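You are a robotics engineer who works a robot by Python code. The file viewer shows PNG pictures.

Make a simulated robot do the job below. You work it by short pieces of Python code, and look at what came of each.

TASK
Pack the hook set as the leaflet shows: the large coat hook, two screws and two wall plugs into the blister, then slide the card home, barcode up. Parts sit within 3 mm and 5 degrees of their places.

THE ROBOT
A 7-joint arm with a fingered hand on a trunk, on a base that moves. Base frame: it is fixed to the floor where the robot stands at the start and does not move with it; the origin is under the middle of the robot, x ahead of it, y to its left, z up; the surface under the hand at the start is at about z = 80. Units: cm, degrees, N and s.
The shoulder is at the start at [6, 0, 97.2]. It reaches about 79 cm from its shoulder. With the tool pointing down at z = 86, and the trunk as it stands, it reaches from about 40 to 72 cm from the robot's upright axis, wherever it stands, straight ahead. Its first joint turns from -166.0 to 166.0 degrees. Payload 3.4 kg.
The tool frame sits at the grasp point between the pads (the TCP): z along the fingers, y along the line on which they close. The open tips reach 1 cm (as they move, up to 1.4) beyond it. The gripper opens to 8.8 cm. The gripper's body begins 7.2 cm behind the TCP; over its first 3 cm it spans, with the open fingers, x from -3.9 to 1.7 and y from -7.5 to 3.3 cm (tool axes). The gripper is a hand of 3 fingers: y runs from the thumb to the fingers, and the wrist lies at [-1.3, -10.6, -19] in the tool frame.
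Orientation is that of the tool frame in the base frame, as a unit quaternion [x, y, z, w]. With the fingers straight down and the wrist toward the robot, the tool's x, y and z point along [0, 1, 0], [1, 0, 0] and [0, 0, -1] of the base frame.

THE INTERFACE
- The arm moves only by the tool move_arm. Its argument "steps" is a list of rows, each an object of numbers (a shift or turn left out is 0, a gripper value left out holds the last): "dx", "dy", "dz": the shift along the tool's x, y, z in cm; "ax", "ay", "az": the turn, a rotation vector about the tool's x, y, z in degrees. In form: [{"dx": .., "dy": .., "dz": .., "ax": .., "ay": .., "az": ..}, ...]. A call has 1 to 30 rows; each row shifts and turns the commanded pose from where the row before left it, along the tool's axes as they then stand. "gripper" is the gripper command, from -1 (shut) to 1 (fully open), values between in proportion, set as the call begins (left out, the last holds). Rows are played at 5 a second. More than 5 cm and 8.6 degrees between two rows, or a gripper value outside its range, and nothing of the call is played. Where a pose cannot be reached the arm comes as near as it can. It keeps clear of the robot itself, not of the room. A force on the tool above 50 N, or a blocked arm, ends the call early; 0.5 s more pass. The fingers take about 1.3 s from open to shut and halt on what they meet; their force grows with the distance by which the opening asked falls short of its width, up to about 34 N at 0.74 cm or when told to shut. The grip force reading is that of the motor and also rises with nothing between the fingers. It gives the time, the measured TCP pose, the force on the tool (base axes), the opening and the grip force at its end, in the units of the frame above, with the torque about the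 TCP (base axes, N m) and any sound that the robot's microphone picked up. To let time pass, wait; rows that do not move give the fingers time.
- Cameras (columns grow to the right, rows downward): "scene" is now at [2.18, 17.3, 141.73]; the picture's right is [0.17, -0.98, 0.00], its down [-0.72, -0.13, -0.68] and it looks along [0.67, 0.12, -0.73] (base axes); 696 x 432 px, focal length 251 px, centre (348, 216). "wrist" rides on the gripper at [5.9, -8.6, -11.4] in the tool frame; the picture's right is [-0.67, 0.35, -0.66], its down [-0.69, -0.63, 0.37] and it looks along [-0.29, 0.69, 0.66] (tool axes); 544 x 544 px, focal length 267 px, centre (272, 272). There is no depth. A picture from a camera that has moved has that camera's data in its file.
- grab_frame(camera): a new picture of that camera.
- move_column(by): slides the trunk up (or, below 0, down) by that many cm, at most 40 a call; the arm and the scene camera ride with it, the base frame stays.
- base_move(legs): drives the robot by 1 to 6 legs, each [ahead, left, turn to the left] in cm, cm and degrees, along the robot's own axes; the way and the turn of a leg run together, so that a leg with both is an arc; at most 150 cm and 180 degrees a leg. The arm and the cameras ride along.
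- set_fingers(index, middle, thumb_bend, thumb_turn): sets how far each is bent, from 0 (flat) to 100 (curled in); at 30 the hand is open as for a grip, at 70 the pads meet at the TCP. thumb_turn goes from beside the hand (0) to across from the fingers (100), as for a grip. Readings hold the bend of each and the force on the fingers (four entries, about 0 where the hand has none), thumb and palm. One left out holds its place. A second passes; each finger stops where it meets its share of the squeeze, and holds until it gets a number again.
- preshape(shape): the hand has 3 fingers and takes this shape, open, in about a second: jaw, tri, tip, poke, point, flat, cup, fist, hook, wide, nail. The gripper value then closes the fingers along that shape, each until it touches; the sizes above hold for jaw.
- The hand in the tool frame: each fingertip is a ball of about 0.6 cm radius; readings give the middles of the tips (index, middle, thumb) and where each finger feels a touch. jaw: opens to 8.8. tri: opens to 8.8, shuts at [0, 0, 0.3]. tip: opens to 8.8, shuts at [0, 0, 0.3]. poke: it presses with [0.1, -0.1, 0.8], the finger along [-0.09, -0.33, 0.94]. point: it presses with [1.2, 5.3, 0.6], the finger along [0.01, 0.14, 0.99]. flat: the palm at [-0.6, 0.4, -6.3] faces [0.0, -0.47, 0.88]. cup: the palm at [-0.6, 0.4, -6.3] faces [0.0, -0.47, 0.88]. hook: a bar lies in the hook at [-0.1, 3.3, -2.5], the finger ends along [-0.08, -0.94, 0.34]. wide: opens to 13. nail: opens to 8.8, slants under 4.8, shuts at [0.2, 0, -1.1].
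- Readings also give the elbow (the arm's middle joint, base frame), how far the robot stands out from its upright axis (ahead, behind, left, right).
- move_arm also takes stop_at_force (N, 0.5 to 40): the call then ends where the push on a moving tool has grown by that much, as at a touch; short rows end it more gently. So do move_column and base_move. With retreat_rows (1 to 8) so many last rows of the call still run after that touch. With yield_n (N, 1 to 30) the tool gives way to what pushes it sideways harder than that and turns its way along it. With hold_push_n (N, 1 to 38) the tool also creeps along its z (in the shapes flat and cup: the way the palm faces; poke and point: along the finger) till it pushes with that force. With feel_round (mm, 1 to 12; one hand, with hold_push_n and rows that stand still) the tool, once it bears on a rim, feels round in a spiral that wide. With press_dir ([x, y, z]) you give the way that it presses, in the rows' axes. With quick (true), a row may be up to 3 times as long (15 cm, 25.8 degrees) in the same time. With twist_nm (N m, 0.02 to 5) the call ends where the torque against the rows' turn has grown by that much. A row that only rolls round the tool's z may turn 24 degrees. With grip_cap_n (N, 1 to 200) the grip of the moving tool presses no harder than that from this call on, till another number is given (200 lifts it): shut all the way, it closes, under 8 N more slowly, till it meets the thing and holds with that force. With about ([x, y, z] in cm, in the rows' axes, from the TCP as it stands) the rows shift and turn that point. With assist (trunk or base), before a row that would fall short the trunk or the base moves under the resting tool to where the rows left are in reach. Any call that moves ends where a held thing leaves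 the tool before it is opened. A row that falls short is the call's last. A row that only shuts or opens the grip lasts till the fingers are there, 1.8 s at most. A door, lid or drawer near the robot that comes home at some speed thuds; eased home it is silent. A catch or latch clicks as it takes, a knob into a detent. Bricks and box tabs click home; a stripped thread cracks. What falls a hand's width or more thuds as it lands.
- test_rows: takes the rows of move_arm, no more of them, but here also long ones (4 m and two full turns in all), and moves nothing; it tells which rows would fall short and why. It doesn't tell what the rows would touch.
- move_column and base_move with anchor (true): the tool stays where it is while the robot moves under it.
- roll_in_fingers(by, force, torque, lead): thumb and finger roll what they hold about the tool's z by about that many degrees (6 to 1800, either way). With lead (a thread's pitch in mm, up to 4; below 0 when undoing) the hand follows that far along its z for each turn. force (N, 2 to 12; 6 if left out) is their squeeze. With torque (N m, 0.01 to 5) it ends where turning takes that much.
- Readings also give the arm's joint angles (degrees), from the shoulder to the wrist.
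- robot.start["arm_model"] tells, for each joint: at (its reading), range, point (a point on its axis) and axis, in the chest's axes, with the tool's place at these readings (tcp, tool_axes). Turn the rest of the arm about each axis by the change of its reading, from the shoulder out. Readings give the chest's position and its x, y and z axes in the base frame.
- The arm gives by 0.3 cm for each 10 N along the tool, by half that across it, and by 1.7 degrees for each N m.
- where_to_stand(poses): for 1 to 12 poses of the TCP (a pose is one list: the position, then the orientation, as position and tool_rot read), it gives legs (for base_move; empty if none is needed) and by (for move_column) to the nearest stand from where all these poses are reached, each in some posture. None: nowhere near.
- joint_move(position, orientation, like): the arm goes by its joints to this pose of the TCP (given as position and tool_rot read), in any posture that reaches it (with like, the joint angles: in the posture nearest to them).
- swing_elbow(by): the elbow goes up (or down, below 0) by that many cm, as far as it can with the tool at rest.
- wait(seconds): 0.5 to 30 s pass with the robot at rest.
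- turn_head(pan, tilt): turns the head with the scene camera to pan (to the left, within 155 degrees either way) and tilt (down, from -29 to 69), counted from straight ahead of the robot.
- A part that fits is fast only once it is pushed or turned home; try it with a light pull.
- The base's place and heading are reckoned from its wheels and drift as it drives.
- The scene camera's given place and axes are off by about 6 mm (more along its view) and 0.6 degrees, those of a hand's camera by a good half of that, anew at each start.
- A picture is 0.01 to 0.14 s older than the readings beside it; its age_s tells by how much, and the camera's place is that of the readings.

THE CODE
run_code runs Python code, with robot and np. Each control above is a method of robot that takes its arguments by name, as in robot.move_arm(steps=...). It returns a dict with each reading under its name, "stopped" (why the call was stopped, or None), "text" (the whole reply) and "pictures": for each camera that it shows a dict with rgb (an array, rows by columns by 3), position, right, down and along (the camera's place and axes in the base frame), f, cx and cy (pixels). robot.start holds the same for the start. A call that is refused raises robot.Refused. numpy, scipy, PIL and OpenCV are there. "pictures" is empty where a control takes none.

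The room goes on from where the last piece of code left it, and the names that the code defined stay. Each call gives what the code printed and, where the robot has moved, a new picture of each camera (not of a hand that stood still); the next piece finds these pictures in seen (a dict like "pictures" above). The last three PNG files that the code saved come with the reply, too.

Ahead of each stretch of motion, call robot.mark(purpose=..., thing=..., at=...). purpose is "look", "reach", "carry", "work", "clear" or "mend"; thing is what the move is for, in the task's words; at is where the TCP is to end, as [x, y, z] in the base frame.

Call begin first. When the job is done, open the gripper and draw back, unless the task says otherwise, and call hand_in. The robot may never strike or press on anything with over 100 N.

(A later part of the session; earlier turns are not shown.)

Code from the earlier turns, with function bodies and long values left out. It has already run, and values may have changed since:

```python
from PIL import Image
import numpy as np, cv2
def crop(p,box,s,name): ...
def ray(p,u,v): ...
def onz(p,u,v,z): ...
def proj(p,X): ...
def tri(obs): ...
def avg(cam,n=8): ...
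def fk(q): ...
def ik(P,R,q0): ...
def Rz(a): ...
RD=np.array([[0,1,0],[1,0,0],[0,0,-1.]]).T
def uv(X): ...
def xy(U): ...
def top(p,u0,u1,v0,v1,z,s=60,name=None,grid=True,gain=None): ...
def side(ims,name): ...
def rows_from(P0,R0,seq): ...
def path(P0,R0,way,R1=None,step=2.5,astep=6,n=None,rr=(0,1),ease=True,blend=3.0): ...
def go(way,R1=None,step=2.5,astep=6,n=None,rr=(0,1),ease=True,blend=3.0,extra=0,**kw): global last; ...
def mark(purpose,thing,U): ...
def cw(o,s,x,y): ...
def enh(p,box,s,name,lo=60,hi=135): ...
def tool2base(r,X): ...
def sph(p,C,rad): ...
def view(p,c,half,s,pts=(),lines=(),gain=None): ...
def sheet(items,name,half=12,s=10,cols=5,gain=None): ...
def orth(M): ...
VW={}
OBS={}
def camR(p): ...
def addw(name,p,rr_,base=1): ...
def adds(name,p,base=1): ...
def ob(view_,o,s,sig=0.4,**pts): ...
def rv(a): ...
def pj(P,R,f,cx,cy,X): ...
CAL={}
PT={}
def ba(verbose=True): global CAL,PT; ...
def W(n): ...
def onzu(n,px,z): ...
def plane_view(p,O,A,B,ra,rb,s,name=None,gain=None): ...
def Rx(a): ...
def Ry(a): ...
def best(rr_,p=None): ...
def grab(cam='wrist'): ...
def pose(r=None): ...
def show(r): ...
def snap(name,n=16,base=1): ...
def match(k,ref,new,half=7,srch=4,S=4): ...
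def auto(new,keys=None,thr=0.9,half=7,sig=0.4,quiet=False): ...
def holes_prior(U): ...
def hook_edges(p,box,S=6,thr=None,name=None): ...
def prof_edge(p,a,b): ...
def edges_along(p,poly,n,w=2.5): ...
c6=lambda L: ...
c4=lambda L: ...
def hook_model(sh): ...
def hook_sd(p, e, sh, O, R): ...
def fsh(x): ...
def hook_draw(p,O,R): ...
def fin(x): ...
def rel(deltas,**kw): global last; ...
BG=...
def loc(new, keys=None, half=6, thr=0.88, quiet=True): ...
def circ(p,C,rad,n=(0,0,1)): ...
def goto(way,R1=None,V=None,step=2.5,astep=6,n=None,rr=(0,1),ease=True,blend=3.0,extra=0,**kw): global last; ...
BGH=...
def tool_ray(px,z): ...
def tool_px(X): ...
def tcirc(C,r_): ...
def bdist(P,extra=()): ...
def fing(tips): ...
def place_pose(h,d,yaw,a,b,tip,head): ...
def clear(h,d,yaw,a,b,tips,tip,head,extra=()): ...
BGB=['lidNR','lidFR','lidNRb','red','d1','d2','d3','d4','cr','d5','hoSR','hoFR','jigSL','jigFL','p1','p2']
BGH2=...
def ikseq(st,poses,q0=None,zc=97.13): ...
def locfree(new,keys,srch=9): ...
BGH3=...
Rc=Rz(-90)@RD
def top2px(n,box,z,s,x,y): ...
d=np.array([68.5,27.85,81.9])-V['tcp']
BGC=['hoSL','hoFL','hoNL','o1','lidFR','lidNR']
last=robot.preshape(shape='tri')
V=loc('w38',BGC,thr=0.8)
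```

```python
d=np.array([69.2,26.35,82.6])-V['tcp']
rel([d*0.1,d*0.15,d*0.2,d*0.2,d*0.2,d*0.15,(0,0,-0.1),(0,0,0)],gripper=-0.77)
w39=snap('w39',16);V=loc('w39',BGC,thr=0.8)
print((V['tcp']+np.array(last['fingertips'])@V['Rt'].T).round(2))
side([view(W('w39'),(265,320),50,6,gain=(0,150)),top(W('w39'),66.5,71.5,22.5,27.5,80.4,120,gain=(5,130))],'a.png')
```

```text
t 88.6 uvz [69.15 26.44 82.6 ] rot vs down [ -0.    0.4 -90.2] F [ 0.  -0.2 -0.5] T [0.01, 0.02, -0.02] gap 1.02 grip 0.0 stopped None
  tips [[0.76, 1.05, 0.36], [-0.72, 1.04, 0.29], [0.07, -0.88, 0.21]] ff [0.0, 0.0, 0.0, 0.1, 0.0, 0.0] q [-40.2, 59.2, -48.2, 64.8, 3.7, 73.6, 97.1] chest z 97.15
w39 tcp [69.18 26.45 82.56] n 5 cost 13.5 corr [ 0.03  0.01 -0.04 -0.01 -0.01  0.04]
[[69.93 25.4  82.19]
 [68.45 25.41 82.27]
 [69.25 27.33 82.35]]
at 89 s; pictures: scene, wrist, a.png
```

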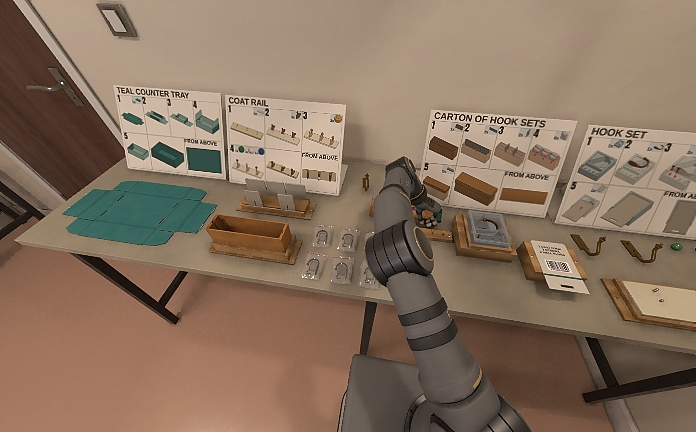

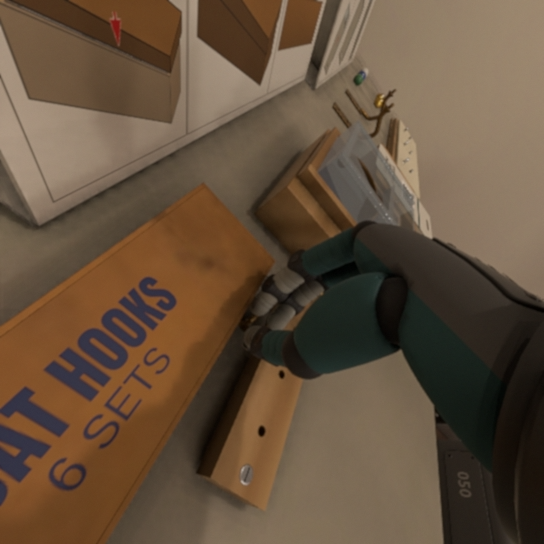

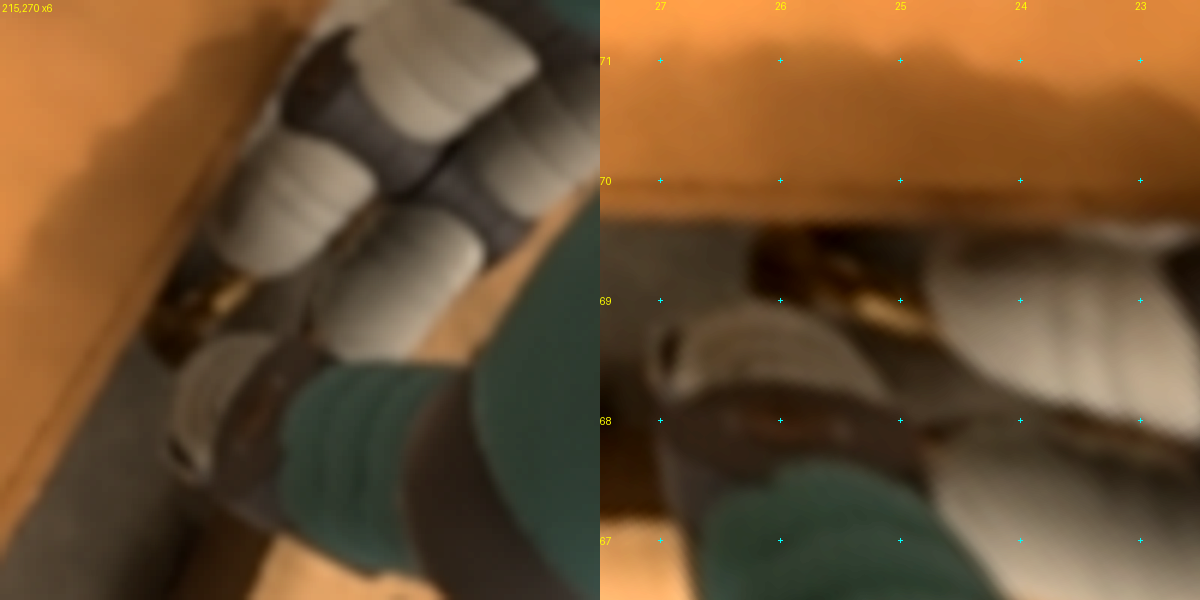

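```python
rel([(-0.03,-0.2,-0.2),(0,-0.08,-0.3),(0,0,-0.3),(0,0,-0.25),(0,0,-0.2),(0,0,-0.15),(0,0,-0.15),(0,0,-0.1)],stop_at_force=1.3)
w40=snap('w40',16);V=loc('w40',BGC,thr=0.8)
print((V['tcp']+np.array(last['fingertips'])@V['Rt'].T).round(2))
def touches():
    for t in last.get('touch',[]):
        if t is not None and not isinstance(t,str): print('touch at',(V['tcp']+V['Rt']@np.array(t)).round(2))
touches()
side([view(W('w40'),(265,320),50,6,gain=(0,150)),top(W('w40'),66.5,71.5,22.5,27.5,80.4,120,gain=(5,130))],'a.png')
```

```text
t 90.8 uvz [69.1  26.19 81.2 ] rot vs down [ -0.    0.4 -90.2] F [ 1.   0.1 -0.3] T [0.02, -0.01, -0.02] gap 1.05 grip 0.2 stopped stopped in row 8: the force on the tool changed by as much as was asked; the commanded pose now lies on the row's line, as far along as the tool got
  tips [[0.72, 1.09, 0.36], [-0.78, 1.09, 0.27], [0.05, -1.26, 0.23]] ff [0.0, 0.6, 0.1, 0.1, 0.0, 0.0] q [-40.0, 60.2, -47.7, 65.9, 3.9, 71.7, 97.6] chest z 97.15
  >> stopped in row 8: the force on the tool changed by as much as was asked; the commanded pose now lies on the row's line, as far along as the tool got
w40 tcp [69.08 26.15 81.11] n 6 cost 16.5 corr [-0.01 -0.04 -0.08 -0.01 -0.01  0.01]
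[[69.79 25.06 80.74]
 [68.29 25.07 80.84]
 [69.13 27.41 80.89]]
at 91 s; pictures: scene, wrist, a.png
```

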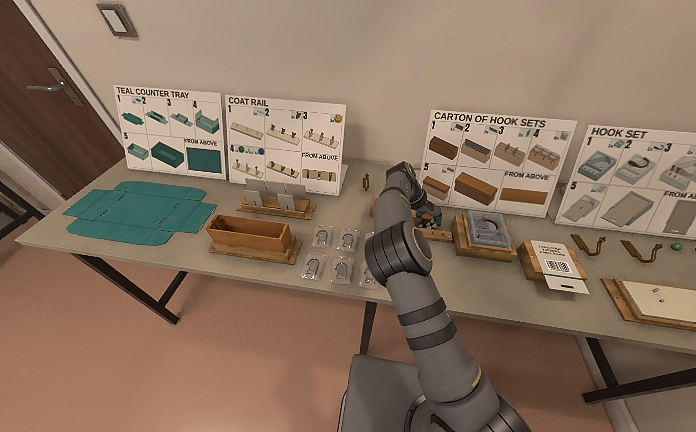

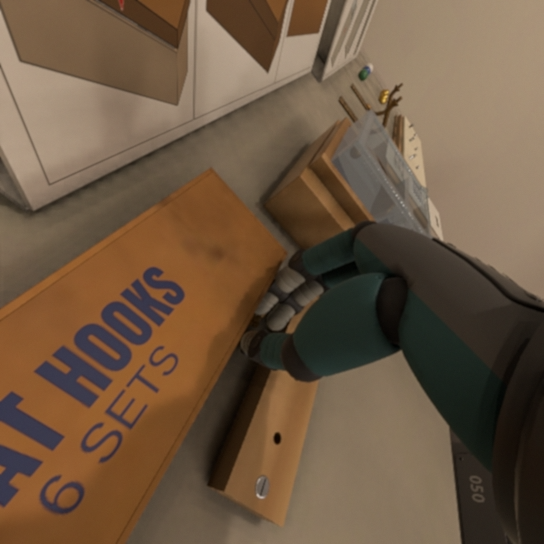

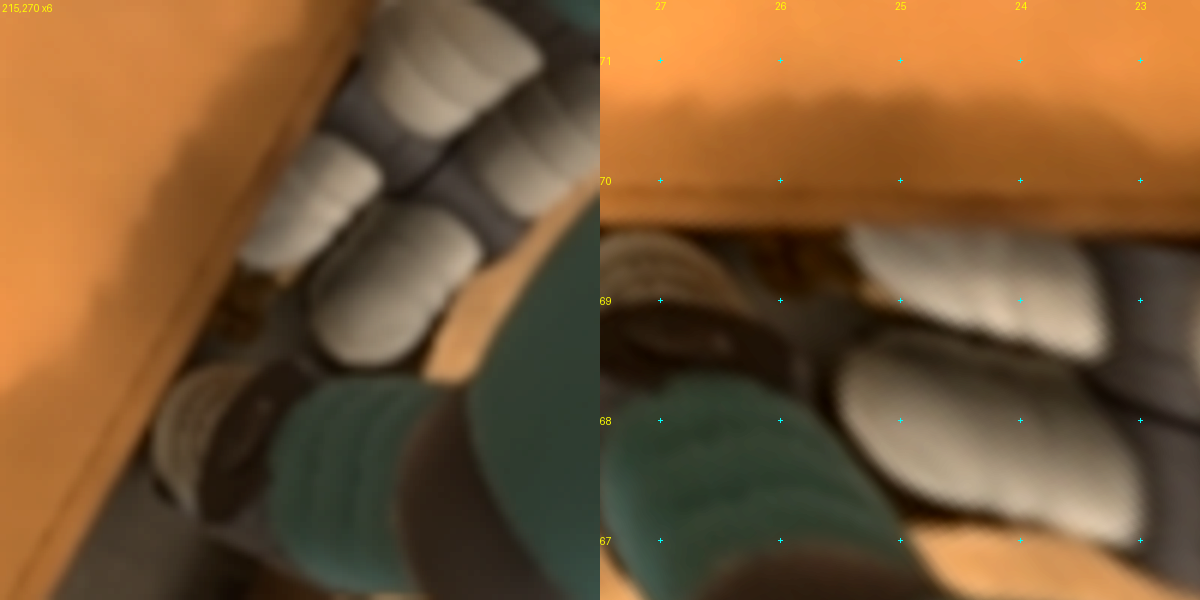

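```python
mark('mend','second screw',(69.2,34.5,81.1))
rel([(0.08,0.15,0),(0.04,0.35,-0.04),(0,0.5,-0.04),(0,0.6,0),(0,0.6,0),(0,0.5,0),(0,0.3,0)],stop_at_force=4)
w41=snap('w41',16);V=loc('w41',BGC,thr=0.8)
touches()
side([view(W('w41'),(265,320),50,6,gain=(0,150)),top(W('w41'),66.5,71.5,25,30,80.4,120,gain=(5,130))],'a.png')
```

```text
t 92.7 uvz [69.24 29.13 81.02] rot vs down [  0.1   0.3 -90.1] F [-0.   0.2  1.9] T [0.0, -0.03, 0.01] gap 1.1 grip 0.0 stopped None
  tips [[0.72, 1.09, 0.36], [-0.78, 1.09, 0.27], [-0.08, -1.23, 0.21]] ff [0.0, 0.7, 0.1, 0.1, 0.3, 0.1] q [-41.1, 62.0, -46.8, 61.7, 4.4, 75.1, 100.1] chest z 97.15
  >> touch: [-, [-1.01, 0.97, 0.99], [0.2, -1.42, 0.91]]
w41 tcp [69.1  29.   80.94] n 4 cost 13.2 corr [-0.1  -0.16 -0.08 -0.01 -0.02 -0.07]
touch at [68.08 28.03 79.95]
touch at [69.3  30.42 80.03]
at 93 s; pictures: scene, wrist, a.png
```

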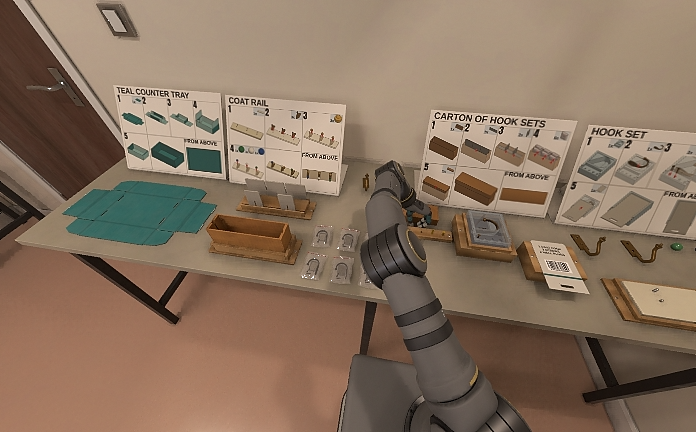

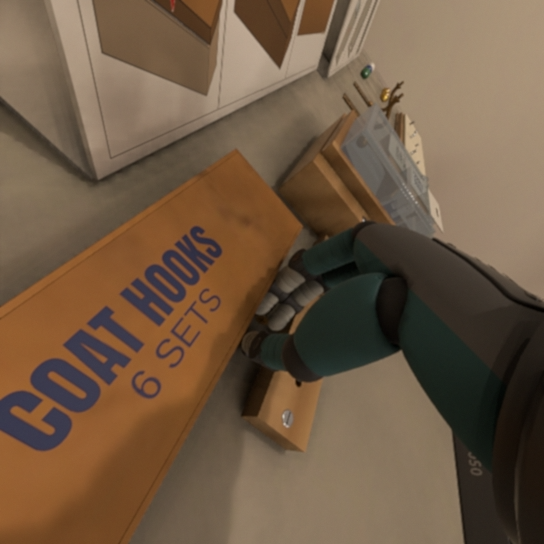

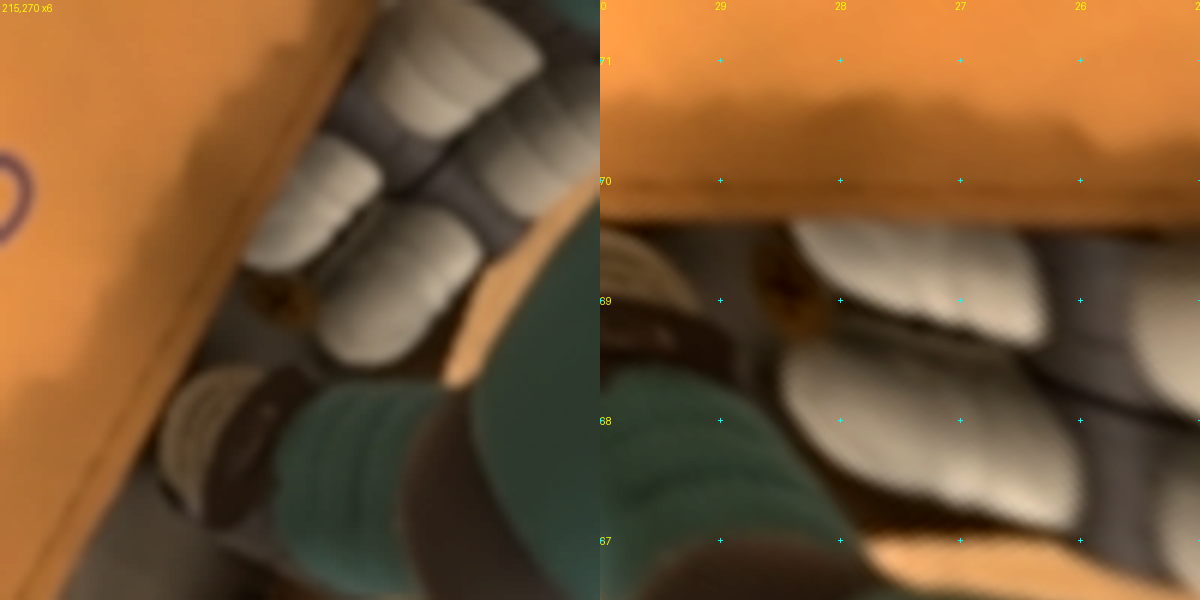

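```python
import inspect
pw=avg('wrist',12); ps=avg('scene',12)
Image.fromarray(pw['rgb']).resize((1088,1088),Image.BICUBIC).save('a.png')
Image.fromarray(ps['rgb']).resize((1392,864),Image.BICUBIC).save('b.png')
view(pw,(245,305),50,10).save('c.png')
print(V['tcp'],V['Rt'].round(3),pose())
print(CAL)
print(BGC,BGH,BGH2,BGH3,BG,BGB)
for k in PT: print(k,np.round(PT[k],2),len(OBS[k]),end='; ')
```

```text
[69.09854316 28.99739624 80.93641859] [[ 1.    -0.003 -0.002]
 [-0.003 -1.     0.004]
 [-0.002 -0.004 -1.   ]] (array([69.23792763, 29.12544631, 81.02069033]), array([[ 0.99999434, -0.00203595, -0.0026789 ],
       [-0.00202544, -0.99999027,  0.00391763],
       [-0.00268685, -0.00391218, -0.99998874]]))
{'M': array([  5.991502  ,  -8.19808715, -11.17480663]), 'C': array([[-0.66834108, -0.68587806, -0.28790883],
       [ 0.35108013, -0.63208167,  0.69080786],
       [-0.65579185,  0.3606162 ,  0.6632443 ]]), 'x': array([ 0.105502  ,  0.22191285,  0.24519337,  0.26870361, -0.18760543,
        0.09600912,  0.12613343,  0.1667434 , -0.03836533, -0.23316382,
       -0.04452757,  0.06897869,  0.05708852,  0.12284526,  0.14148796])}
['hoSL', 'hoFL', 'hoNL', 'o1', 'lidFR', 'lidNR'] ['lidNL', 'lidNLb', 'lidFL', 'hoSL', 'hoFL', 'hoNL', 'hoSR', 'hoFR', 'p1', 'p2', 's2', 'd1', 'd3', 'jigSL', 'red', 'd2', 'lidNR', 'lidFR', 'cr', 'd5'] ['lidNL', 'lidFL', 'hoSL', 'hoFL', 'hoNL', 'hoSR', 'hoFR', 'p1', 'p2', 's2', 'd1', 'd3', 'jigSL', 'red', 'd2', 'lidNR', 'lidFR', 'cr', 'd5', 'd4'] ['lidNL', 'lidFL', 'hoSL', 'hoFL', 'hoNL', 'hoSR', 'hoFR', 'p1', 'p2', 'd1', 'd3', 'jigSL', 'red', 'd2', 'lidNR', 'lidFR', 'cr', 'd5', 'd4'] ['lidNR', 'lidFR', 'lidNRb', 'red', 'd1', 'd2', 'd3', 'd4', 'cr', 'd5', 's2', 'p1', 'p2', 'hoSR', 'hoFR', 'jigSL', 'jigFL', 'h1', 'h2', 'h3', 'h4'] ['lidNR', 'lidFR',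 'lidNRb', 'red', 'd1', 'd2', 'd3', 'd4', 'cr', 'd5', 'hoSR', 'hoFR', 'jigSL', 'jigFL', 'p1', 'p2']
lidNL [71.03 43.97 82.7 ] 5; lidFL [77.52 43.96 82.64] 3; lidNLb [71.08 44.01 80.22] 4; lidNR [70.58 22.31 82.61] 15; lidFR [76.94 22.07 82.65] 14; hoFL [67.72 33.26 81.48] 14; hoNL [64.33 33.23 81.44] 14; hoSL [66.01 32.47 81.43] 13; s1 [66.07 30.56 82.74] 3; s2 [66.11 27.4  82.75] 7; s1b [66.06 30.53 81.49] 3; s2b [66.1  27.34 81.49] 4; p1 [66.11 24.15 82.84] 10; p1b [66.08 24.15 81.59] 2; red [82.97 23.23 85.98] 11; d1 [82.12 27.6  84.53] 12; d2 [80.84 19.76 82.2 ] 10; d3 [84.61 26.68 88.9 ] 12; d4 [83.3  18.71 86.45] 9; cr [80.2  18.13 81.23] 10; d5 [82.82 17.1  85.71] 9; lidNRb [70.55 22.2  80.2 ] 6; p2 [66.13 20.96 82.83] 11; hoSR [66.1  19.11 81.43] 11; hoFR [67.81 18.23 81.45] 9; jigSL [66.64 16.46 83.95] 8; h1 [63.12 12.73 85.88] 6; h2 [63.14 10.77 85.88] 5; h3 [63.16  8.78 85.88] 5; h4 [63.17  6.8  85.88] 5; blFL [71.87 14.61 87.73] 5; blFR [71.93  5.16 87.73] 4; jigSR [66.65  3.09 83.95] 3; bkSL [60.25 -1.28 84.5 ] 4; jigFL [73.33 17.25 83.73] 6; ball [55.01 28.33 80.81] 3; bkSR [ 60.25 -12.13  84.5 ] 3; cFL [65.48 -2.22 84.89] 3; cFR [ 65.92 -11.18  84.68] 3; cNL [50.65 -2.23 84.65] 2; cNR [ 50.76 -11.38  84.61] 3; kh1 [50.54 31.15 81.36] 2; kh2 [50.44 29.36 81.22] 2; o1 [66.05 30.56 81.44] 7; o2 [66.08 27.36 81.45] 2;
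at 93 s; pictures: a.png, b.png, c.png
```

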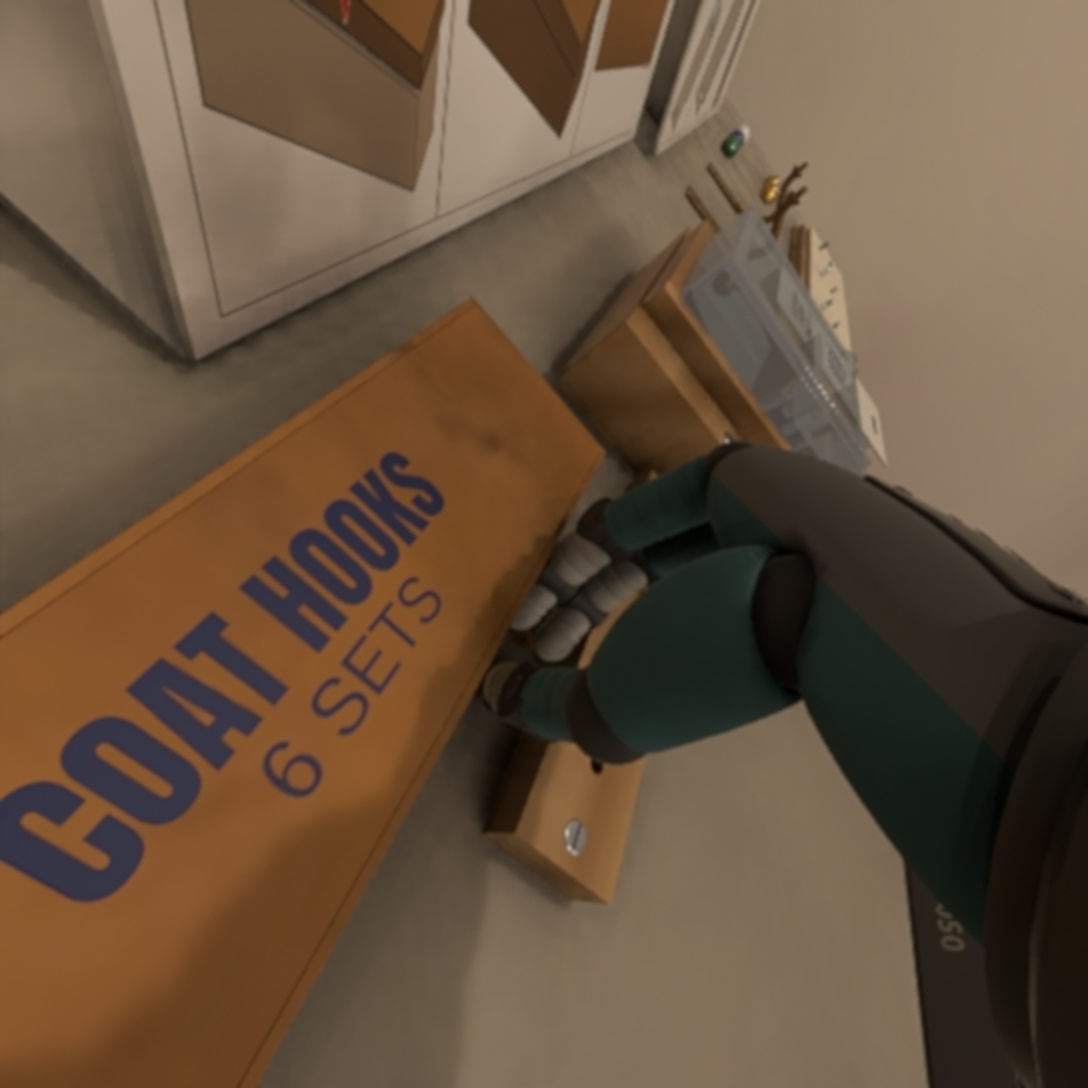

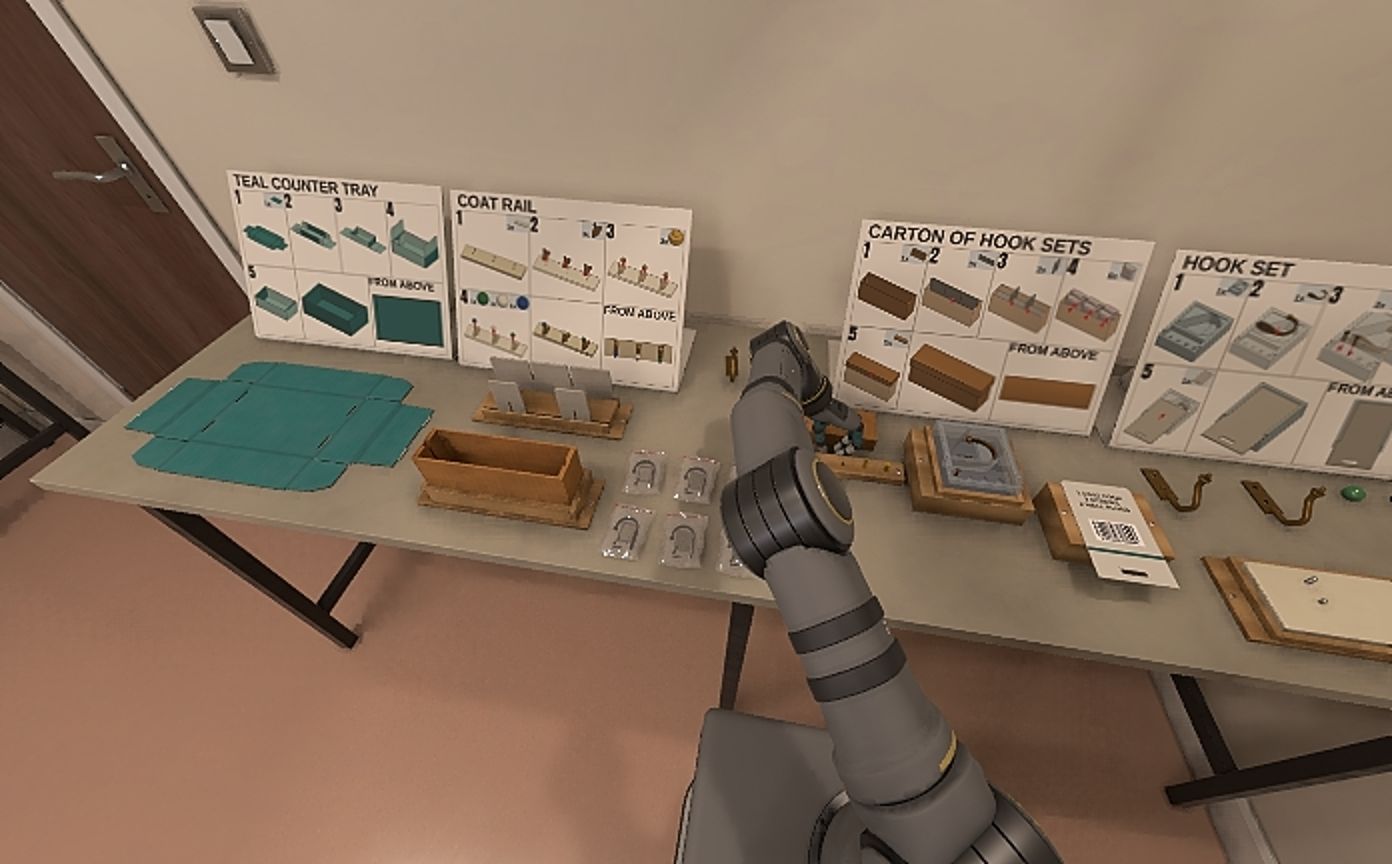

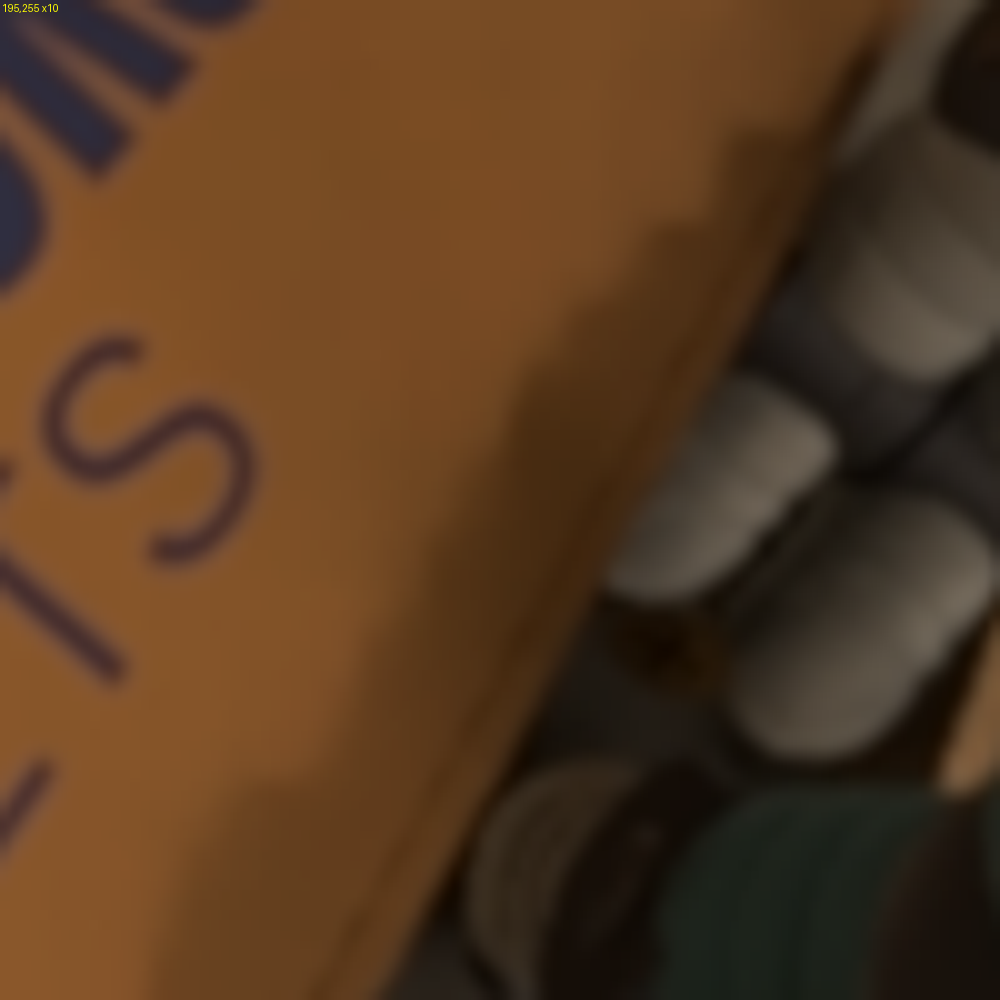

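```python
mark('mend','screw',[61,34.5,81.1])
Vm=dict(tcp=np.array([69.16,29.05,80.98]),Rt=V['Rt'])
r=goto([[69.2,30.0,81.12],[69.25,34.3,81.12]],Rc,V=Vm,step=0.6,blend=0.5,stop_at_force=3)
snap('w42',12);V=loc('w42',BGC+['o2','hoSR'],thr=0.8)
print(pose()[0])
view(W('w42'),(265,315),40,12,gain=(0,130)).save('a.png')
```

```text
t 95.5 uvz [69.37 34.43 81.2 ] rot vs down [ -0.1   0.2 -89.6] F [0.2 0.5 0. ] T [0.0, -0.04, -0.02] gap 1.11 grip 0.1 stopped None
  tips [[0.72, 1.09, 0.36], [-0.67, 1.1, 0.42], [0.0, -1.09, 0.2]] ff [0.1, 0.0, 0.0, 0.0, 0.0, 0.2] q [-41.9, 66.3, -45.1, 50.9, 5.2, 82.9, 104.2] chest z 97.15
w42 tcp [69.14 34.54 81.21] n 2 cost 22.2 corr [-0.25  0.04  0.01 -0.   -0.   -0.01]
[69.36941028 34.42603772 81.19862314]
at 96 s; pictures: scene, wrist, a.png
```

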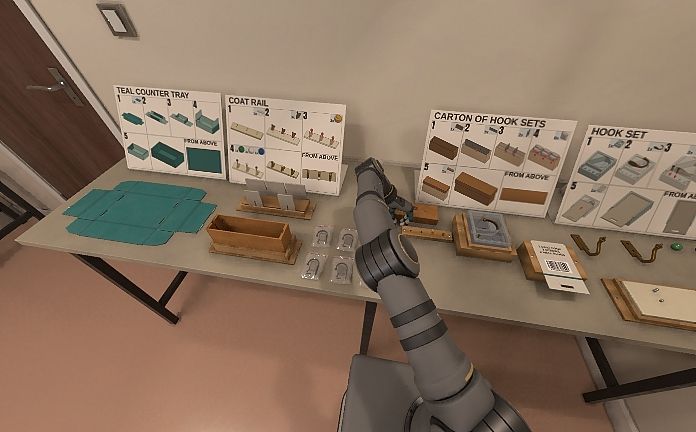

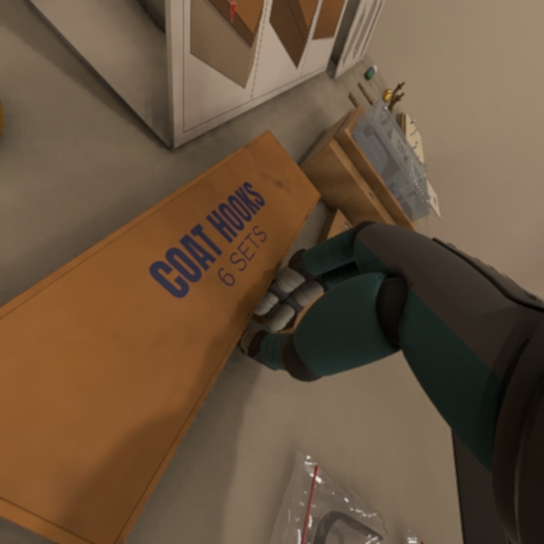

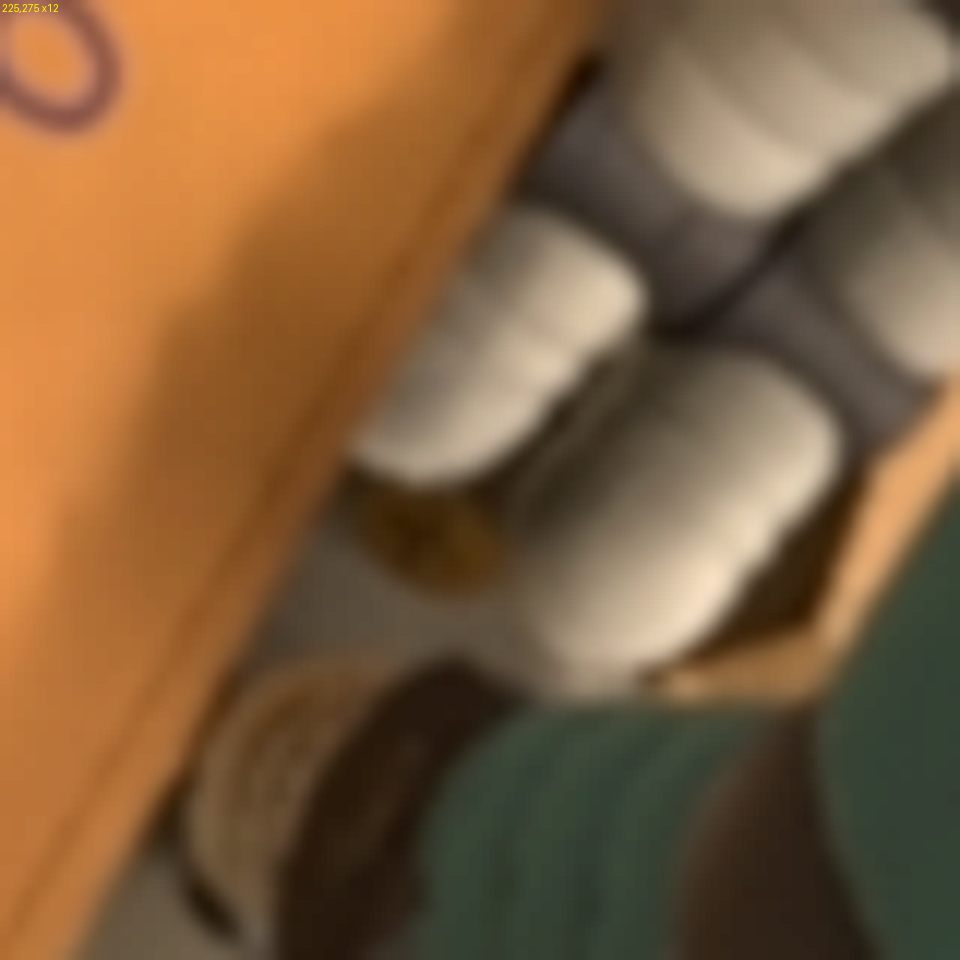

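```python
from scipy.interpolate import CubicSpline, PchipInterpolator
P0=np.array([69.27,34.45,81.2]);R0=pose()[1]
K=np.array([[69.27,33.36,-89.6],[69.05,34.5,-83],[68.4,35.4,-63],[67.5,35.85,-39],[66.3,35.9,-14],[64.8,35.55,3],[62.7,34.95,12],[60.5,34.45,12]])
s=np.r_[0,np.cumsum(np.linalg.norm(np.diff(K[:,:2],axis=0),axis=1)+np.abs(np.diff(K[:,2]))*0.04)]
cs=PchipInterpolator(s,K)
seq=[]
for t in np.linspace(0,s[-1],25)[1:]:
    u,v,ps_=cs(t);R=Rz(ps_)@RD
    seq.append((np.array([u,v,81.12])-1.09*R[:,1],R))
rows=rows_from(P0,R0,seq)
print(max(abs(r['az']) for r in rows),max(np.hypot(r['dx'],r['dy']) for r in rows))
t=robot.test_rows(steps=rows);print(t['text'])
```

```text
7.576969105648142 0.6359871592626072
every row is in reach
fingertips at the last pose, as now bent (base frame): [[48.6, 50.3, 80.8], [49.3, 49.0, 80.7], [47.0, 48.6, 80.9]]
at 96 s; pictures: scene, wrist
```

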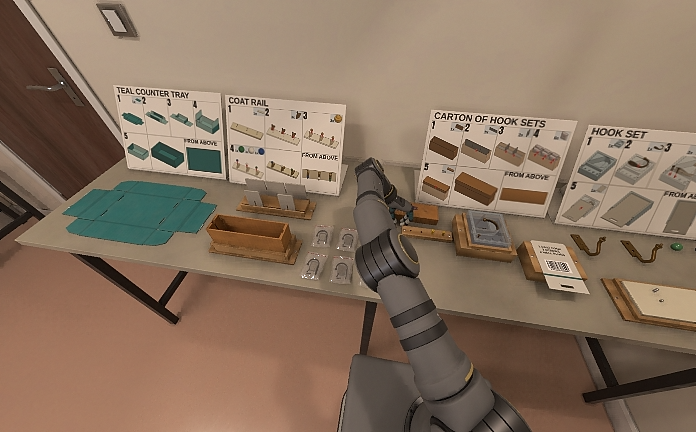

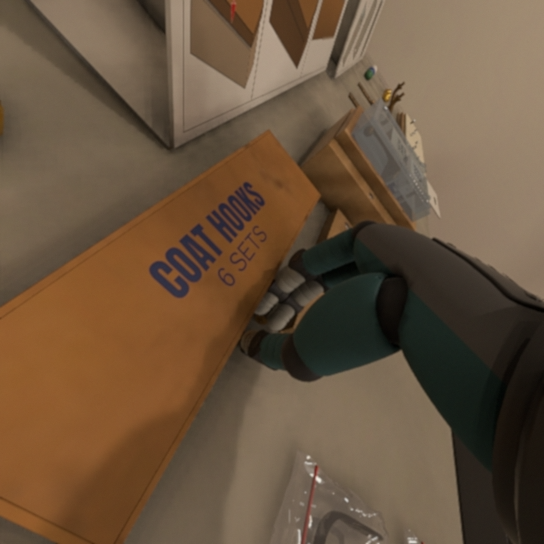

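```python
last=robot.move_arm(steps=rows,stop_at_force=3);show(last)
snap('w43',12)
print(pose()[0])
view(W('w43'),(265,315),40,12,gain=(0,160)).save('a.png')
```

```text
t 101.1 uvz [59.49 34.13 81.1 ] rot vs down [-0.3 -0.4 11.7] F [-0.7  0.4  0.5] T [-0.02, -0.01, 0.0] gap 1.11 grip 0.0 stopped None
  tips [[0.72, 1.09, 0.36], [-0.67, 1.1, 0.42], [0.0, -1.09, 0.2]] ff [0.0, 0.0, 0.0, 0.0, 0.1, 0.0] q [-12.2, 14.0, 0.1, 126.0, -15.8, 2.7, 16.1] chest z 97.15
[59.48819372 34.13213232 81.10055275]
at 101 s; pictures: scene, wrist, a.png
```

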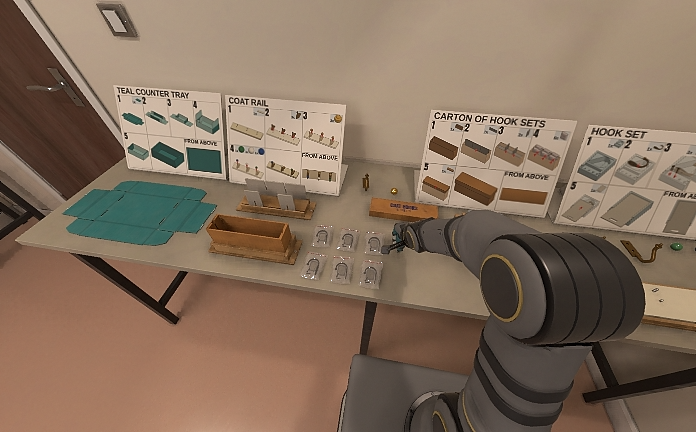

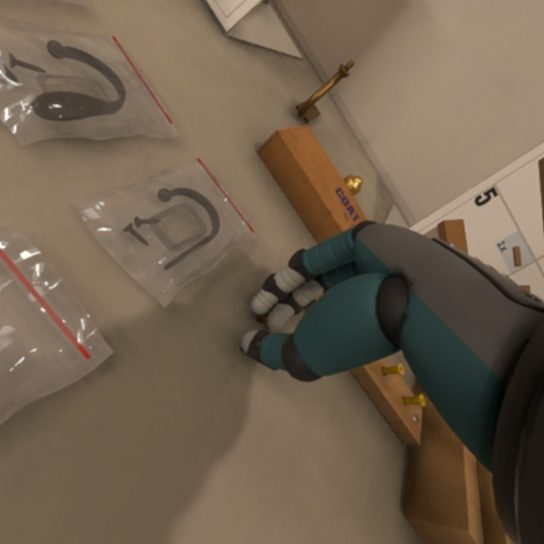

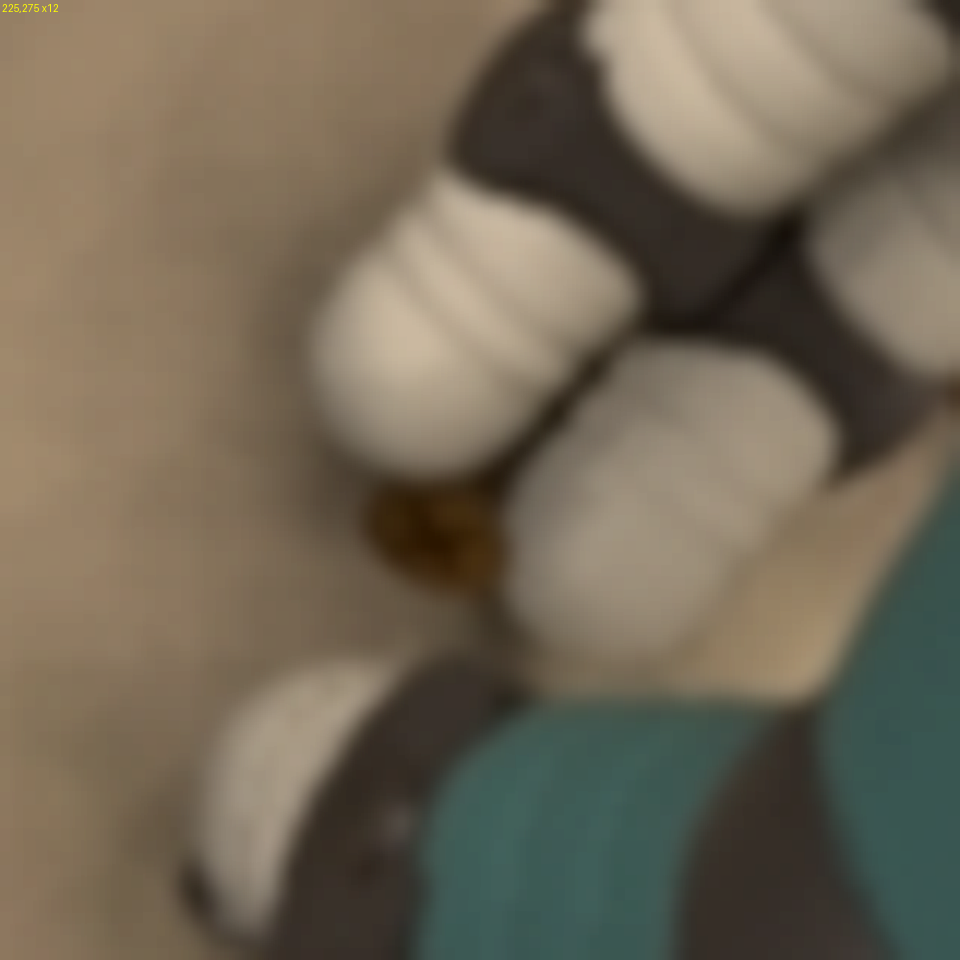

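```python
V=loc('w43',['lidNL','lidFL','hoSR','hoFR','p1','p2','lidNLb'],thr=0.8)
for z in (0.6,0.7,0.8): print(tool_ray((261.0,319.6),z).round(2))
print(onzu('w43',(261.0,319.6),80.4))
print(np.round(V['Rt'],3))
q=[('pinch',[60.8,34.3,80.0],Rz(-78)@RD),('up',[61,33,86],Rz(-78)@RD),('mid',[63,31,88],Ry(-25)@Rz(10)@RD),('ins',[66.5,30.5,82.6],Ry(-62)@Rz(90)@RD)]
ikseq((12,23.8),q)
for yaw in (-90,-60,-30,30):
    print(yaw);ikseq((12,23.8),q[:2]+[('mid',[63,31,88],Rz(yaw/2)@Ry(-25)@Rz(10)@RD),('ins',[66.5,30.5,82.6],Rz(yaw)@Ry(-62)@Rz(90)@RD)])
print([ (j['range']) for j in robot.start['arm_model']['joints']] if 'joints' in robot.start['arm_model'] else robot.start['arm_model'])
```

```text
w43 tcp [59.59 34.15 81.07] n 3 cost 6.6 corr [ 0.09  0.04 -0.03  0.01  0.01  0.02]
[0.02 0.6  0.6 ]
[-0.03  0.68  0.7 ]
[-0.08  0.75  0.8 ]
[60.24387131 34.25851103 80.4       ]
[[-0.204  0.979  0.007]
 [ 0.979  0.204 -0.005]
 [-0.006  0.006 -1.   ]]
  pinch      [-69.  54. -58.  93.   8.  60.  96.] 0.0 elbow [ 29.  43. 111.] wrist [57. 44. 99.]
  up         [-71.  47. -63.  92.   4.  65.  92.] 0.0 elbow [ 28.  42. 114.] wrist [ 58.  43. 105.]
  mid        [-87.  35. -85. 136. -36. -32.  57.] 0.0 elbow [ 22.  39. 118.] wrist [ 46.  28. 101.]
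  ins        [-60.  74. -75. 125. -30. -93.  -6.] 0.0 elbow [ 34.  44. 103.] wrist [50. 20. 93.]
-90
  pinch      [-69.  54. -58.  93.   8.  60.  96.] 0.0 elbow [ 29.  43. 111.] wrist [57. 44. 99.]
  up         [-71.  47. -63.  92.   4.  65.  92.] 0.0 elbow [ 28.  42. 114.] wrist [ 58.  43. 105.]
  mid        [-94.  51. -78. 119. -20.  22.  85.] 0.0 elbow [ 20.  45. 113.] wrist [ 49.  41. 101.]
  ins        [-71.  62. -55.  93. -34.  42.  42.] 0.0 elbow [ 29.  45. 108.] wrist [56. 47. 93.]
-60
  pinch      [-69.  54. -58.  93.   8.  60.  96.] 0.0 elbow [ 29.  43. 111.] wrist [57. 44. 99.]
  up         [-71.  47. -63.  92.   4.  65.  92.] 0.0 elbow [ 28.  42. 114.] wrist [ 58.  43. 105.]
  mid        [-97.  49. -83. 128. -23.   3.  78.] 0.0 elbow [ 19.  44. 114.] wrist [ 46.  37. 101.]
  ins        [-91.  79. -77. 119. -44.  -9.  56.] 0.0 elbow [ 21.  50. 101.] wrist [49. 39. 93.]
-30
  pinch      [-69.  54. -58.  93.   8.  60.  96.] 0.0 elbow [ 29.  43. 111.] wrist [57. 44. 99.]
  up         [-71.  47. -63.  92.   4.  65.  92.] 0.0 elbow [ 28.  42. 114.] wrist [ 58.  43. 105.]
  mid        [-95.  44. -86. 134. -27. -17.  68.] 0.0 elbow [ 20.  42. 116.] wrist [ 46.  32. 101.]
  ins        [-86.  92. -82. 132. -16. -57.  26.] 0.0 elbow [23. 49. 96.] wrist [47. 29. 93.]
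30
  pinch      [-69.  54. -58.  93.   8.  60.  96.] 0.0 elbow [ 29.  43. 111.] wrist [57. 44. 99.]
  up         [-71.  47. -63.  92.   4.  65.  92.] 0.0 elbow [ 28.  42. 114.] wrist [ 58.  43. 105.]
  mid        [-72.  27. -78. 133. -52. -45.  52.] 0.0 elbow [ 25.  35. 120.] wrist [ 47.  24. 101.]
  ins        [ -35.   67.  -65.  102.  -59. -109.  -25.] 0.0 elbow [ 40.  35. 106.] wrist [58. 13. 93.]
{'at': [0.57, 1.55, -16.46, 86.45, 12.56, 56.88, -20.43], 'range': [[-164.0, 164.0], [-84.0, 118.0], [-147.0, 147.0], [2.0, 147.0], [-164.0, 164.0], [-115.0, 115.0], [-172.0, 172.0]], 'point': [[6.03, -0.03, -15.32], [6.04, -0.04, 0.03], [6.25, -0.05, 7.84], [10.03, -1.06, 25.97], [19.42, -3.91, 29.75], [39.6, -10.08, 30.49], [43.81, -10.08, 24.9]], 'axis': [[-0.0004, 0.0004, -1.0], [0.0099, 1.0, 0.0004], [0.0275, -0.0007, 0.9996], [0.2927, 0.9562, -0.0074], [0.9557, -0.2923, 0.0354], [0.2788, 0.9371, 0.2102], [0.6015, 0.0002, -0.7989]], 'slides': [False, False, False, False, False, False, False], 'tcp': [50.19, -8.81, 11.51], 'tool_axes': [[0.0, 1.0, 0.0002], [1.0, 0.0, -0.0004], [-0.0004, 0.0002, -1.0]]}
at 101 s; pictures: none, as the robot has not moved
```

```python
mark('mend','screw',[60.9,34.4,82.5])
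r=goto([[59.8,34.2,81.3],[60.1,34.25,83.8]],V=V,step=0.8,blend=0.4)
last=robot.preshape(shape='nail');show(last)
r=goto([[60.9,34.4,82.8]],Rz(-78)@RD,astep=6.5,gripper=-0.55)
snap('w44',12)
print(last['text'])
view(W('w44'),(260,325),50,10,gain=(0,170)).save('a.png')
```

```text
t 102.5 uvz [60.05 34.28 83.95] rot vs down [-0.4 -0.4 11.9] F [ 0.8 -0.2 -0.2] T [0.04, 0.0, 0.0] gap 1.11 grip 0.2 stopped None
  tips [[0.72, 1.09, 0.36], [-0.67, 1.1, 0.42], [0.0, -1.09, 0.2]] ff [0.1, 0.1, 0.0, 0.0, 0.0, 0.0] q [-5.7, 10.6, 7.0, 123.8, -12.6, 8.5, 12.2] chest z 97.15
t 103.4 uvz [60.05 34.25 83.94] rot vs down [-0.4 -0.4 11.8] F [0.3 0.3 0. ] T [0.03, -0.02, 0.0] gap 7.94 grip 0.1 stopped None
  tips [[0.05, 4.7, 0.34], [-0.88, -0.45, -3.62], [0.01, -4.76, 0.18]] ff [0.0, 0.1, 0.1, 0.1, 0.0, 0.0] q [-5.7, 10.6, 6.9, 123.8, -12.6, 8.5, 12.2] chest z 97.15
t 106.8 uvz [60.81 34.49 82.59] rot vs down [ -0.2   0.2 -78.1] F [-0.2  0.2 -0.7] T [0.03, 0.01, 0.01] gap 2.03 grip 0.1 stopped None
  tips [[0.21, 1.58, -1.04], [-0.62, -0.3, -3.93], [0.05, -1.66, -1.12]] ff [0.0, 0.0, 0.0, 0.0, 0.1, 0.1] q [-51.1, 37.9, -31.4, 91.5, -19.1, 65.0, 111.8] chest z 97.15
clock: 106.8
position: [49.04, 49.73, 82.52]
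tool_rot: [0.971, 0.239, -0.003, 0.001]
wrist_force: [-0.2, 0.1, -0.7]
torque: [0.03, 0.01, 0.01]
finger_gap: 2.03
grasp_force: 0.1
shape: nail
bend: [71.0, 93.0, 50.0, 100.0]
finger forces: [0.0, 0.0, 0.0, 0.0, 0.1, 0.1]
fingertips: [[0.21, 1.58, -1.04], [-0.62, -0.3, -3.93], [0.05, -1.66, -1.12]]
joint angles: [-51.1, 37.9, -31.4, 91.5, -19.1, 65.0, 111.8]
elbow: [19.26, 43.72, 115.67]
joints allow a turn about the tool's z of: [90.0, -80.0]
trunk travel left (down, up): [-44.5, 14.5]
robot x, y, heading: [4.9, 26.03, 16.0]
stands out: [54.5, 27.7, 26.7, 27.4]
chest position: [4.85, 26.2, 97.15]
chest axes: [[0.9615, 0.2749, 0.0002], [-0.2749, 0.9615, -0.001], [-0.0004, 0.0009, 1.0]]
head pan, tilt: [10.0, 47.1]
at 107 s; pictures: scene, wrist, a.png
```

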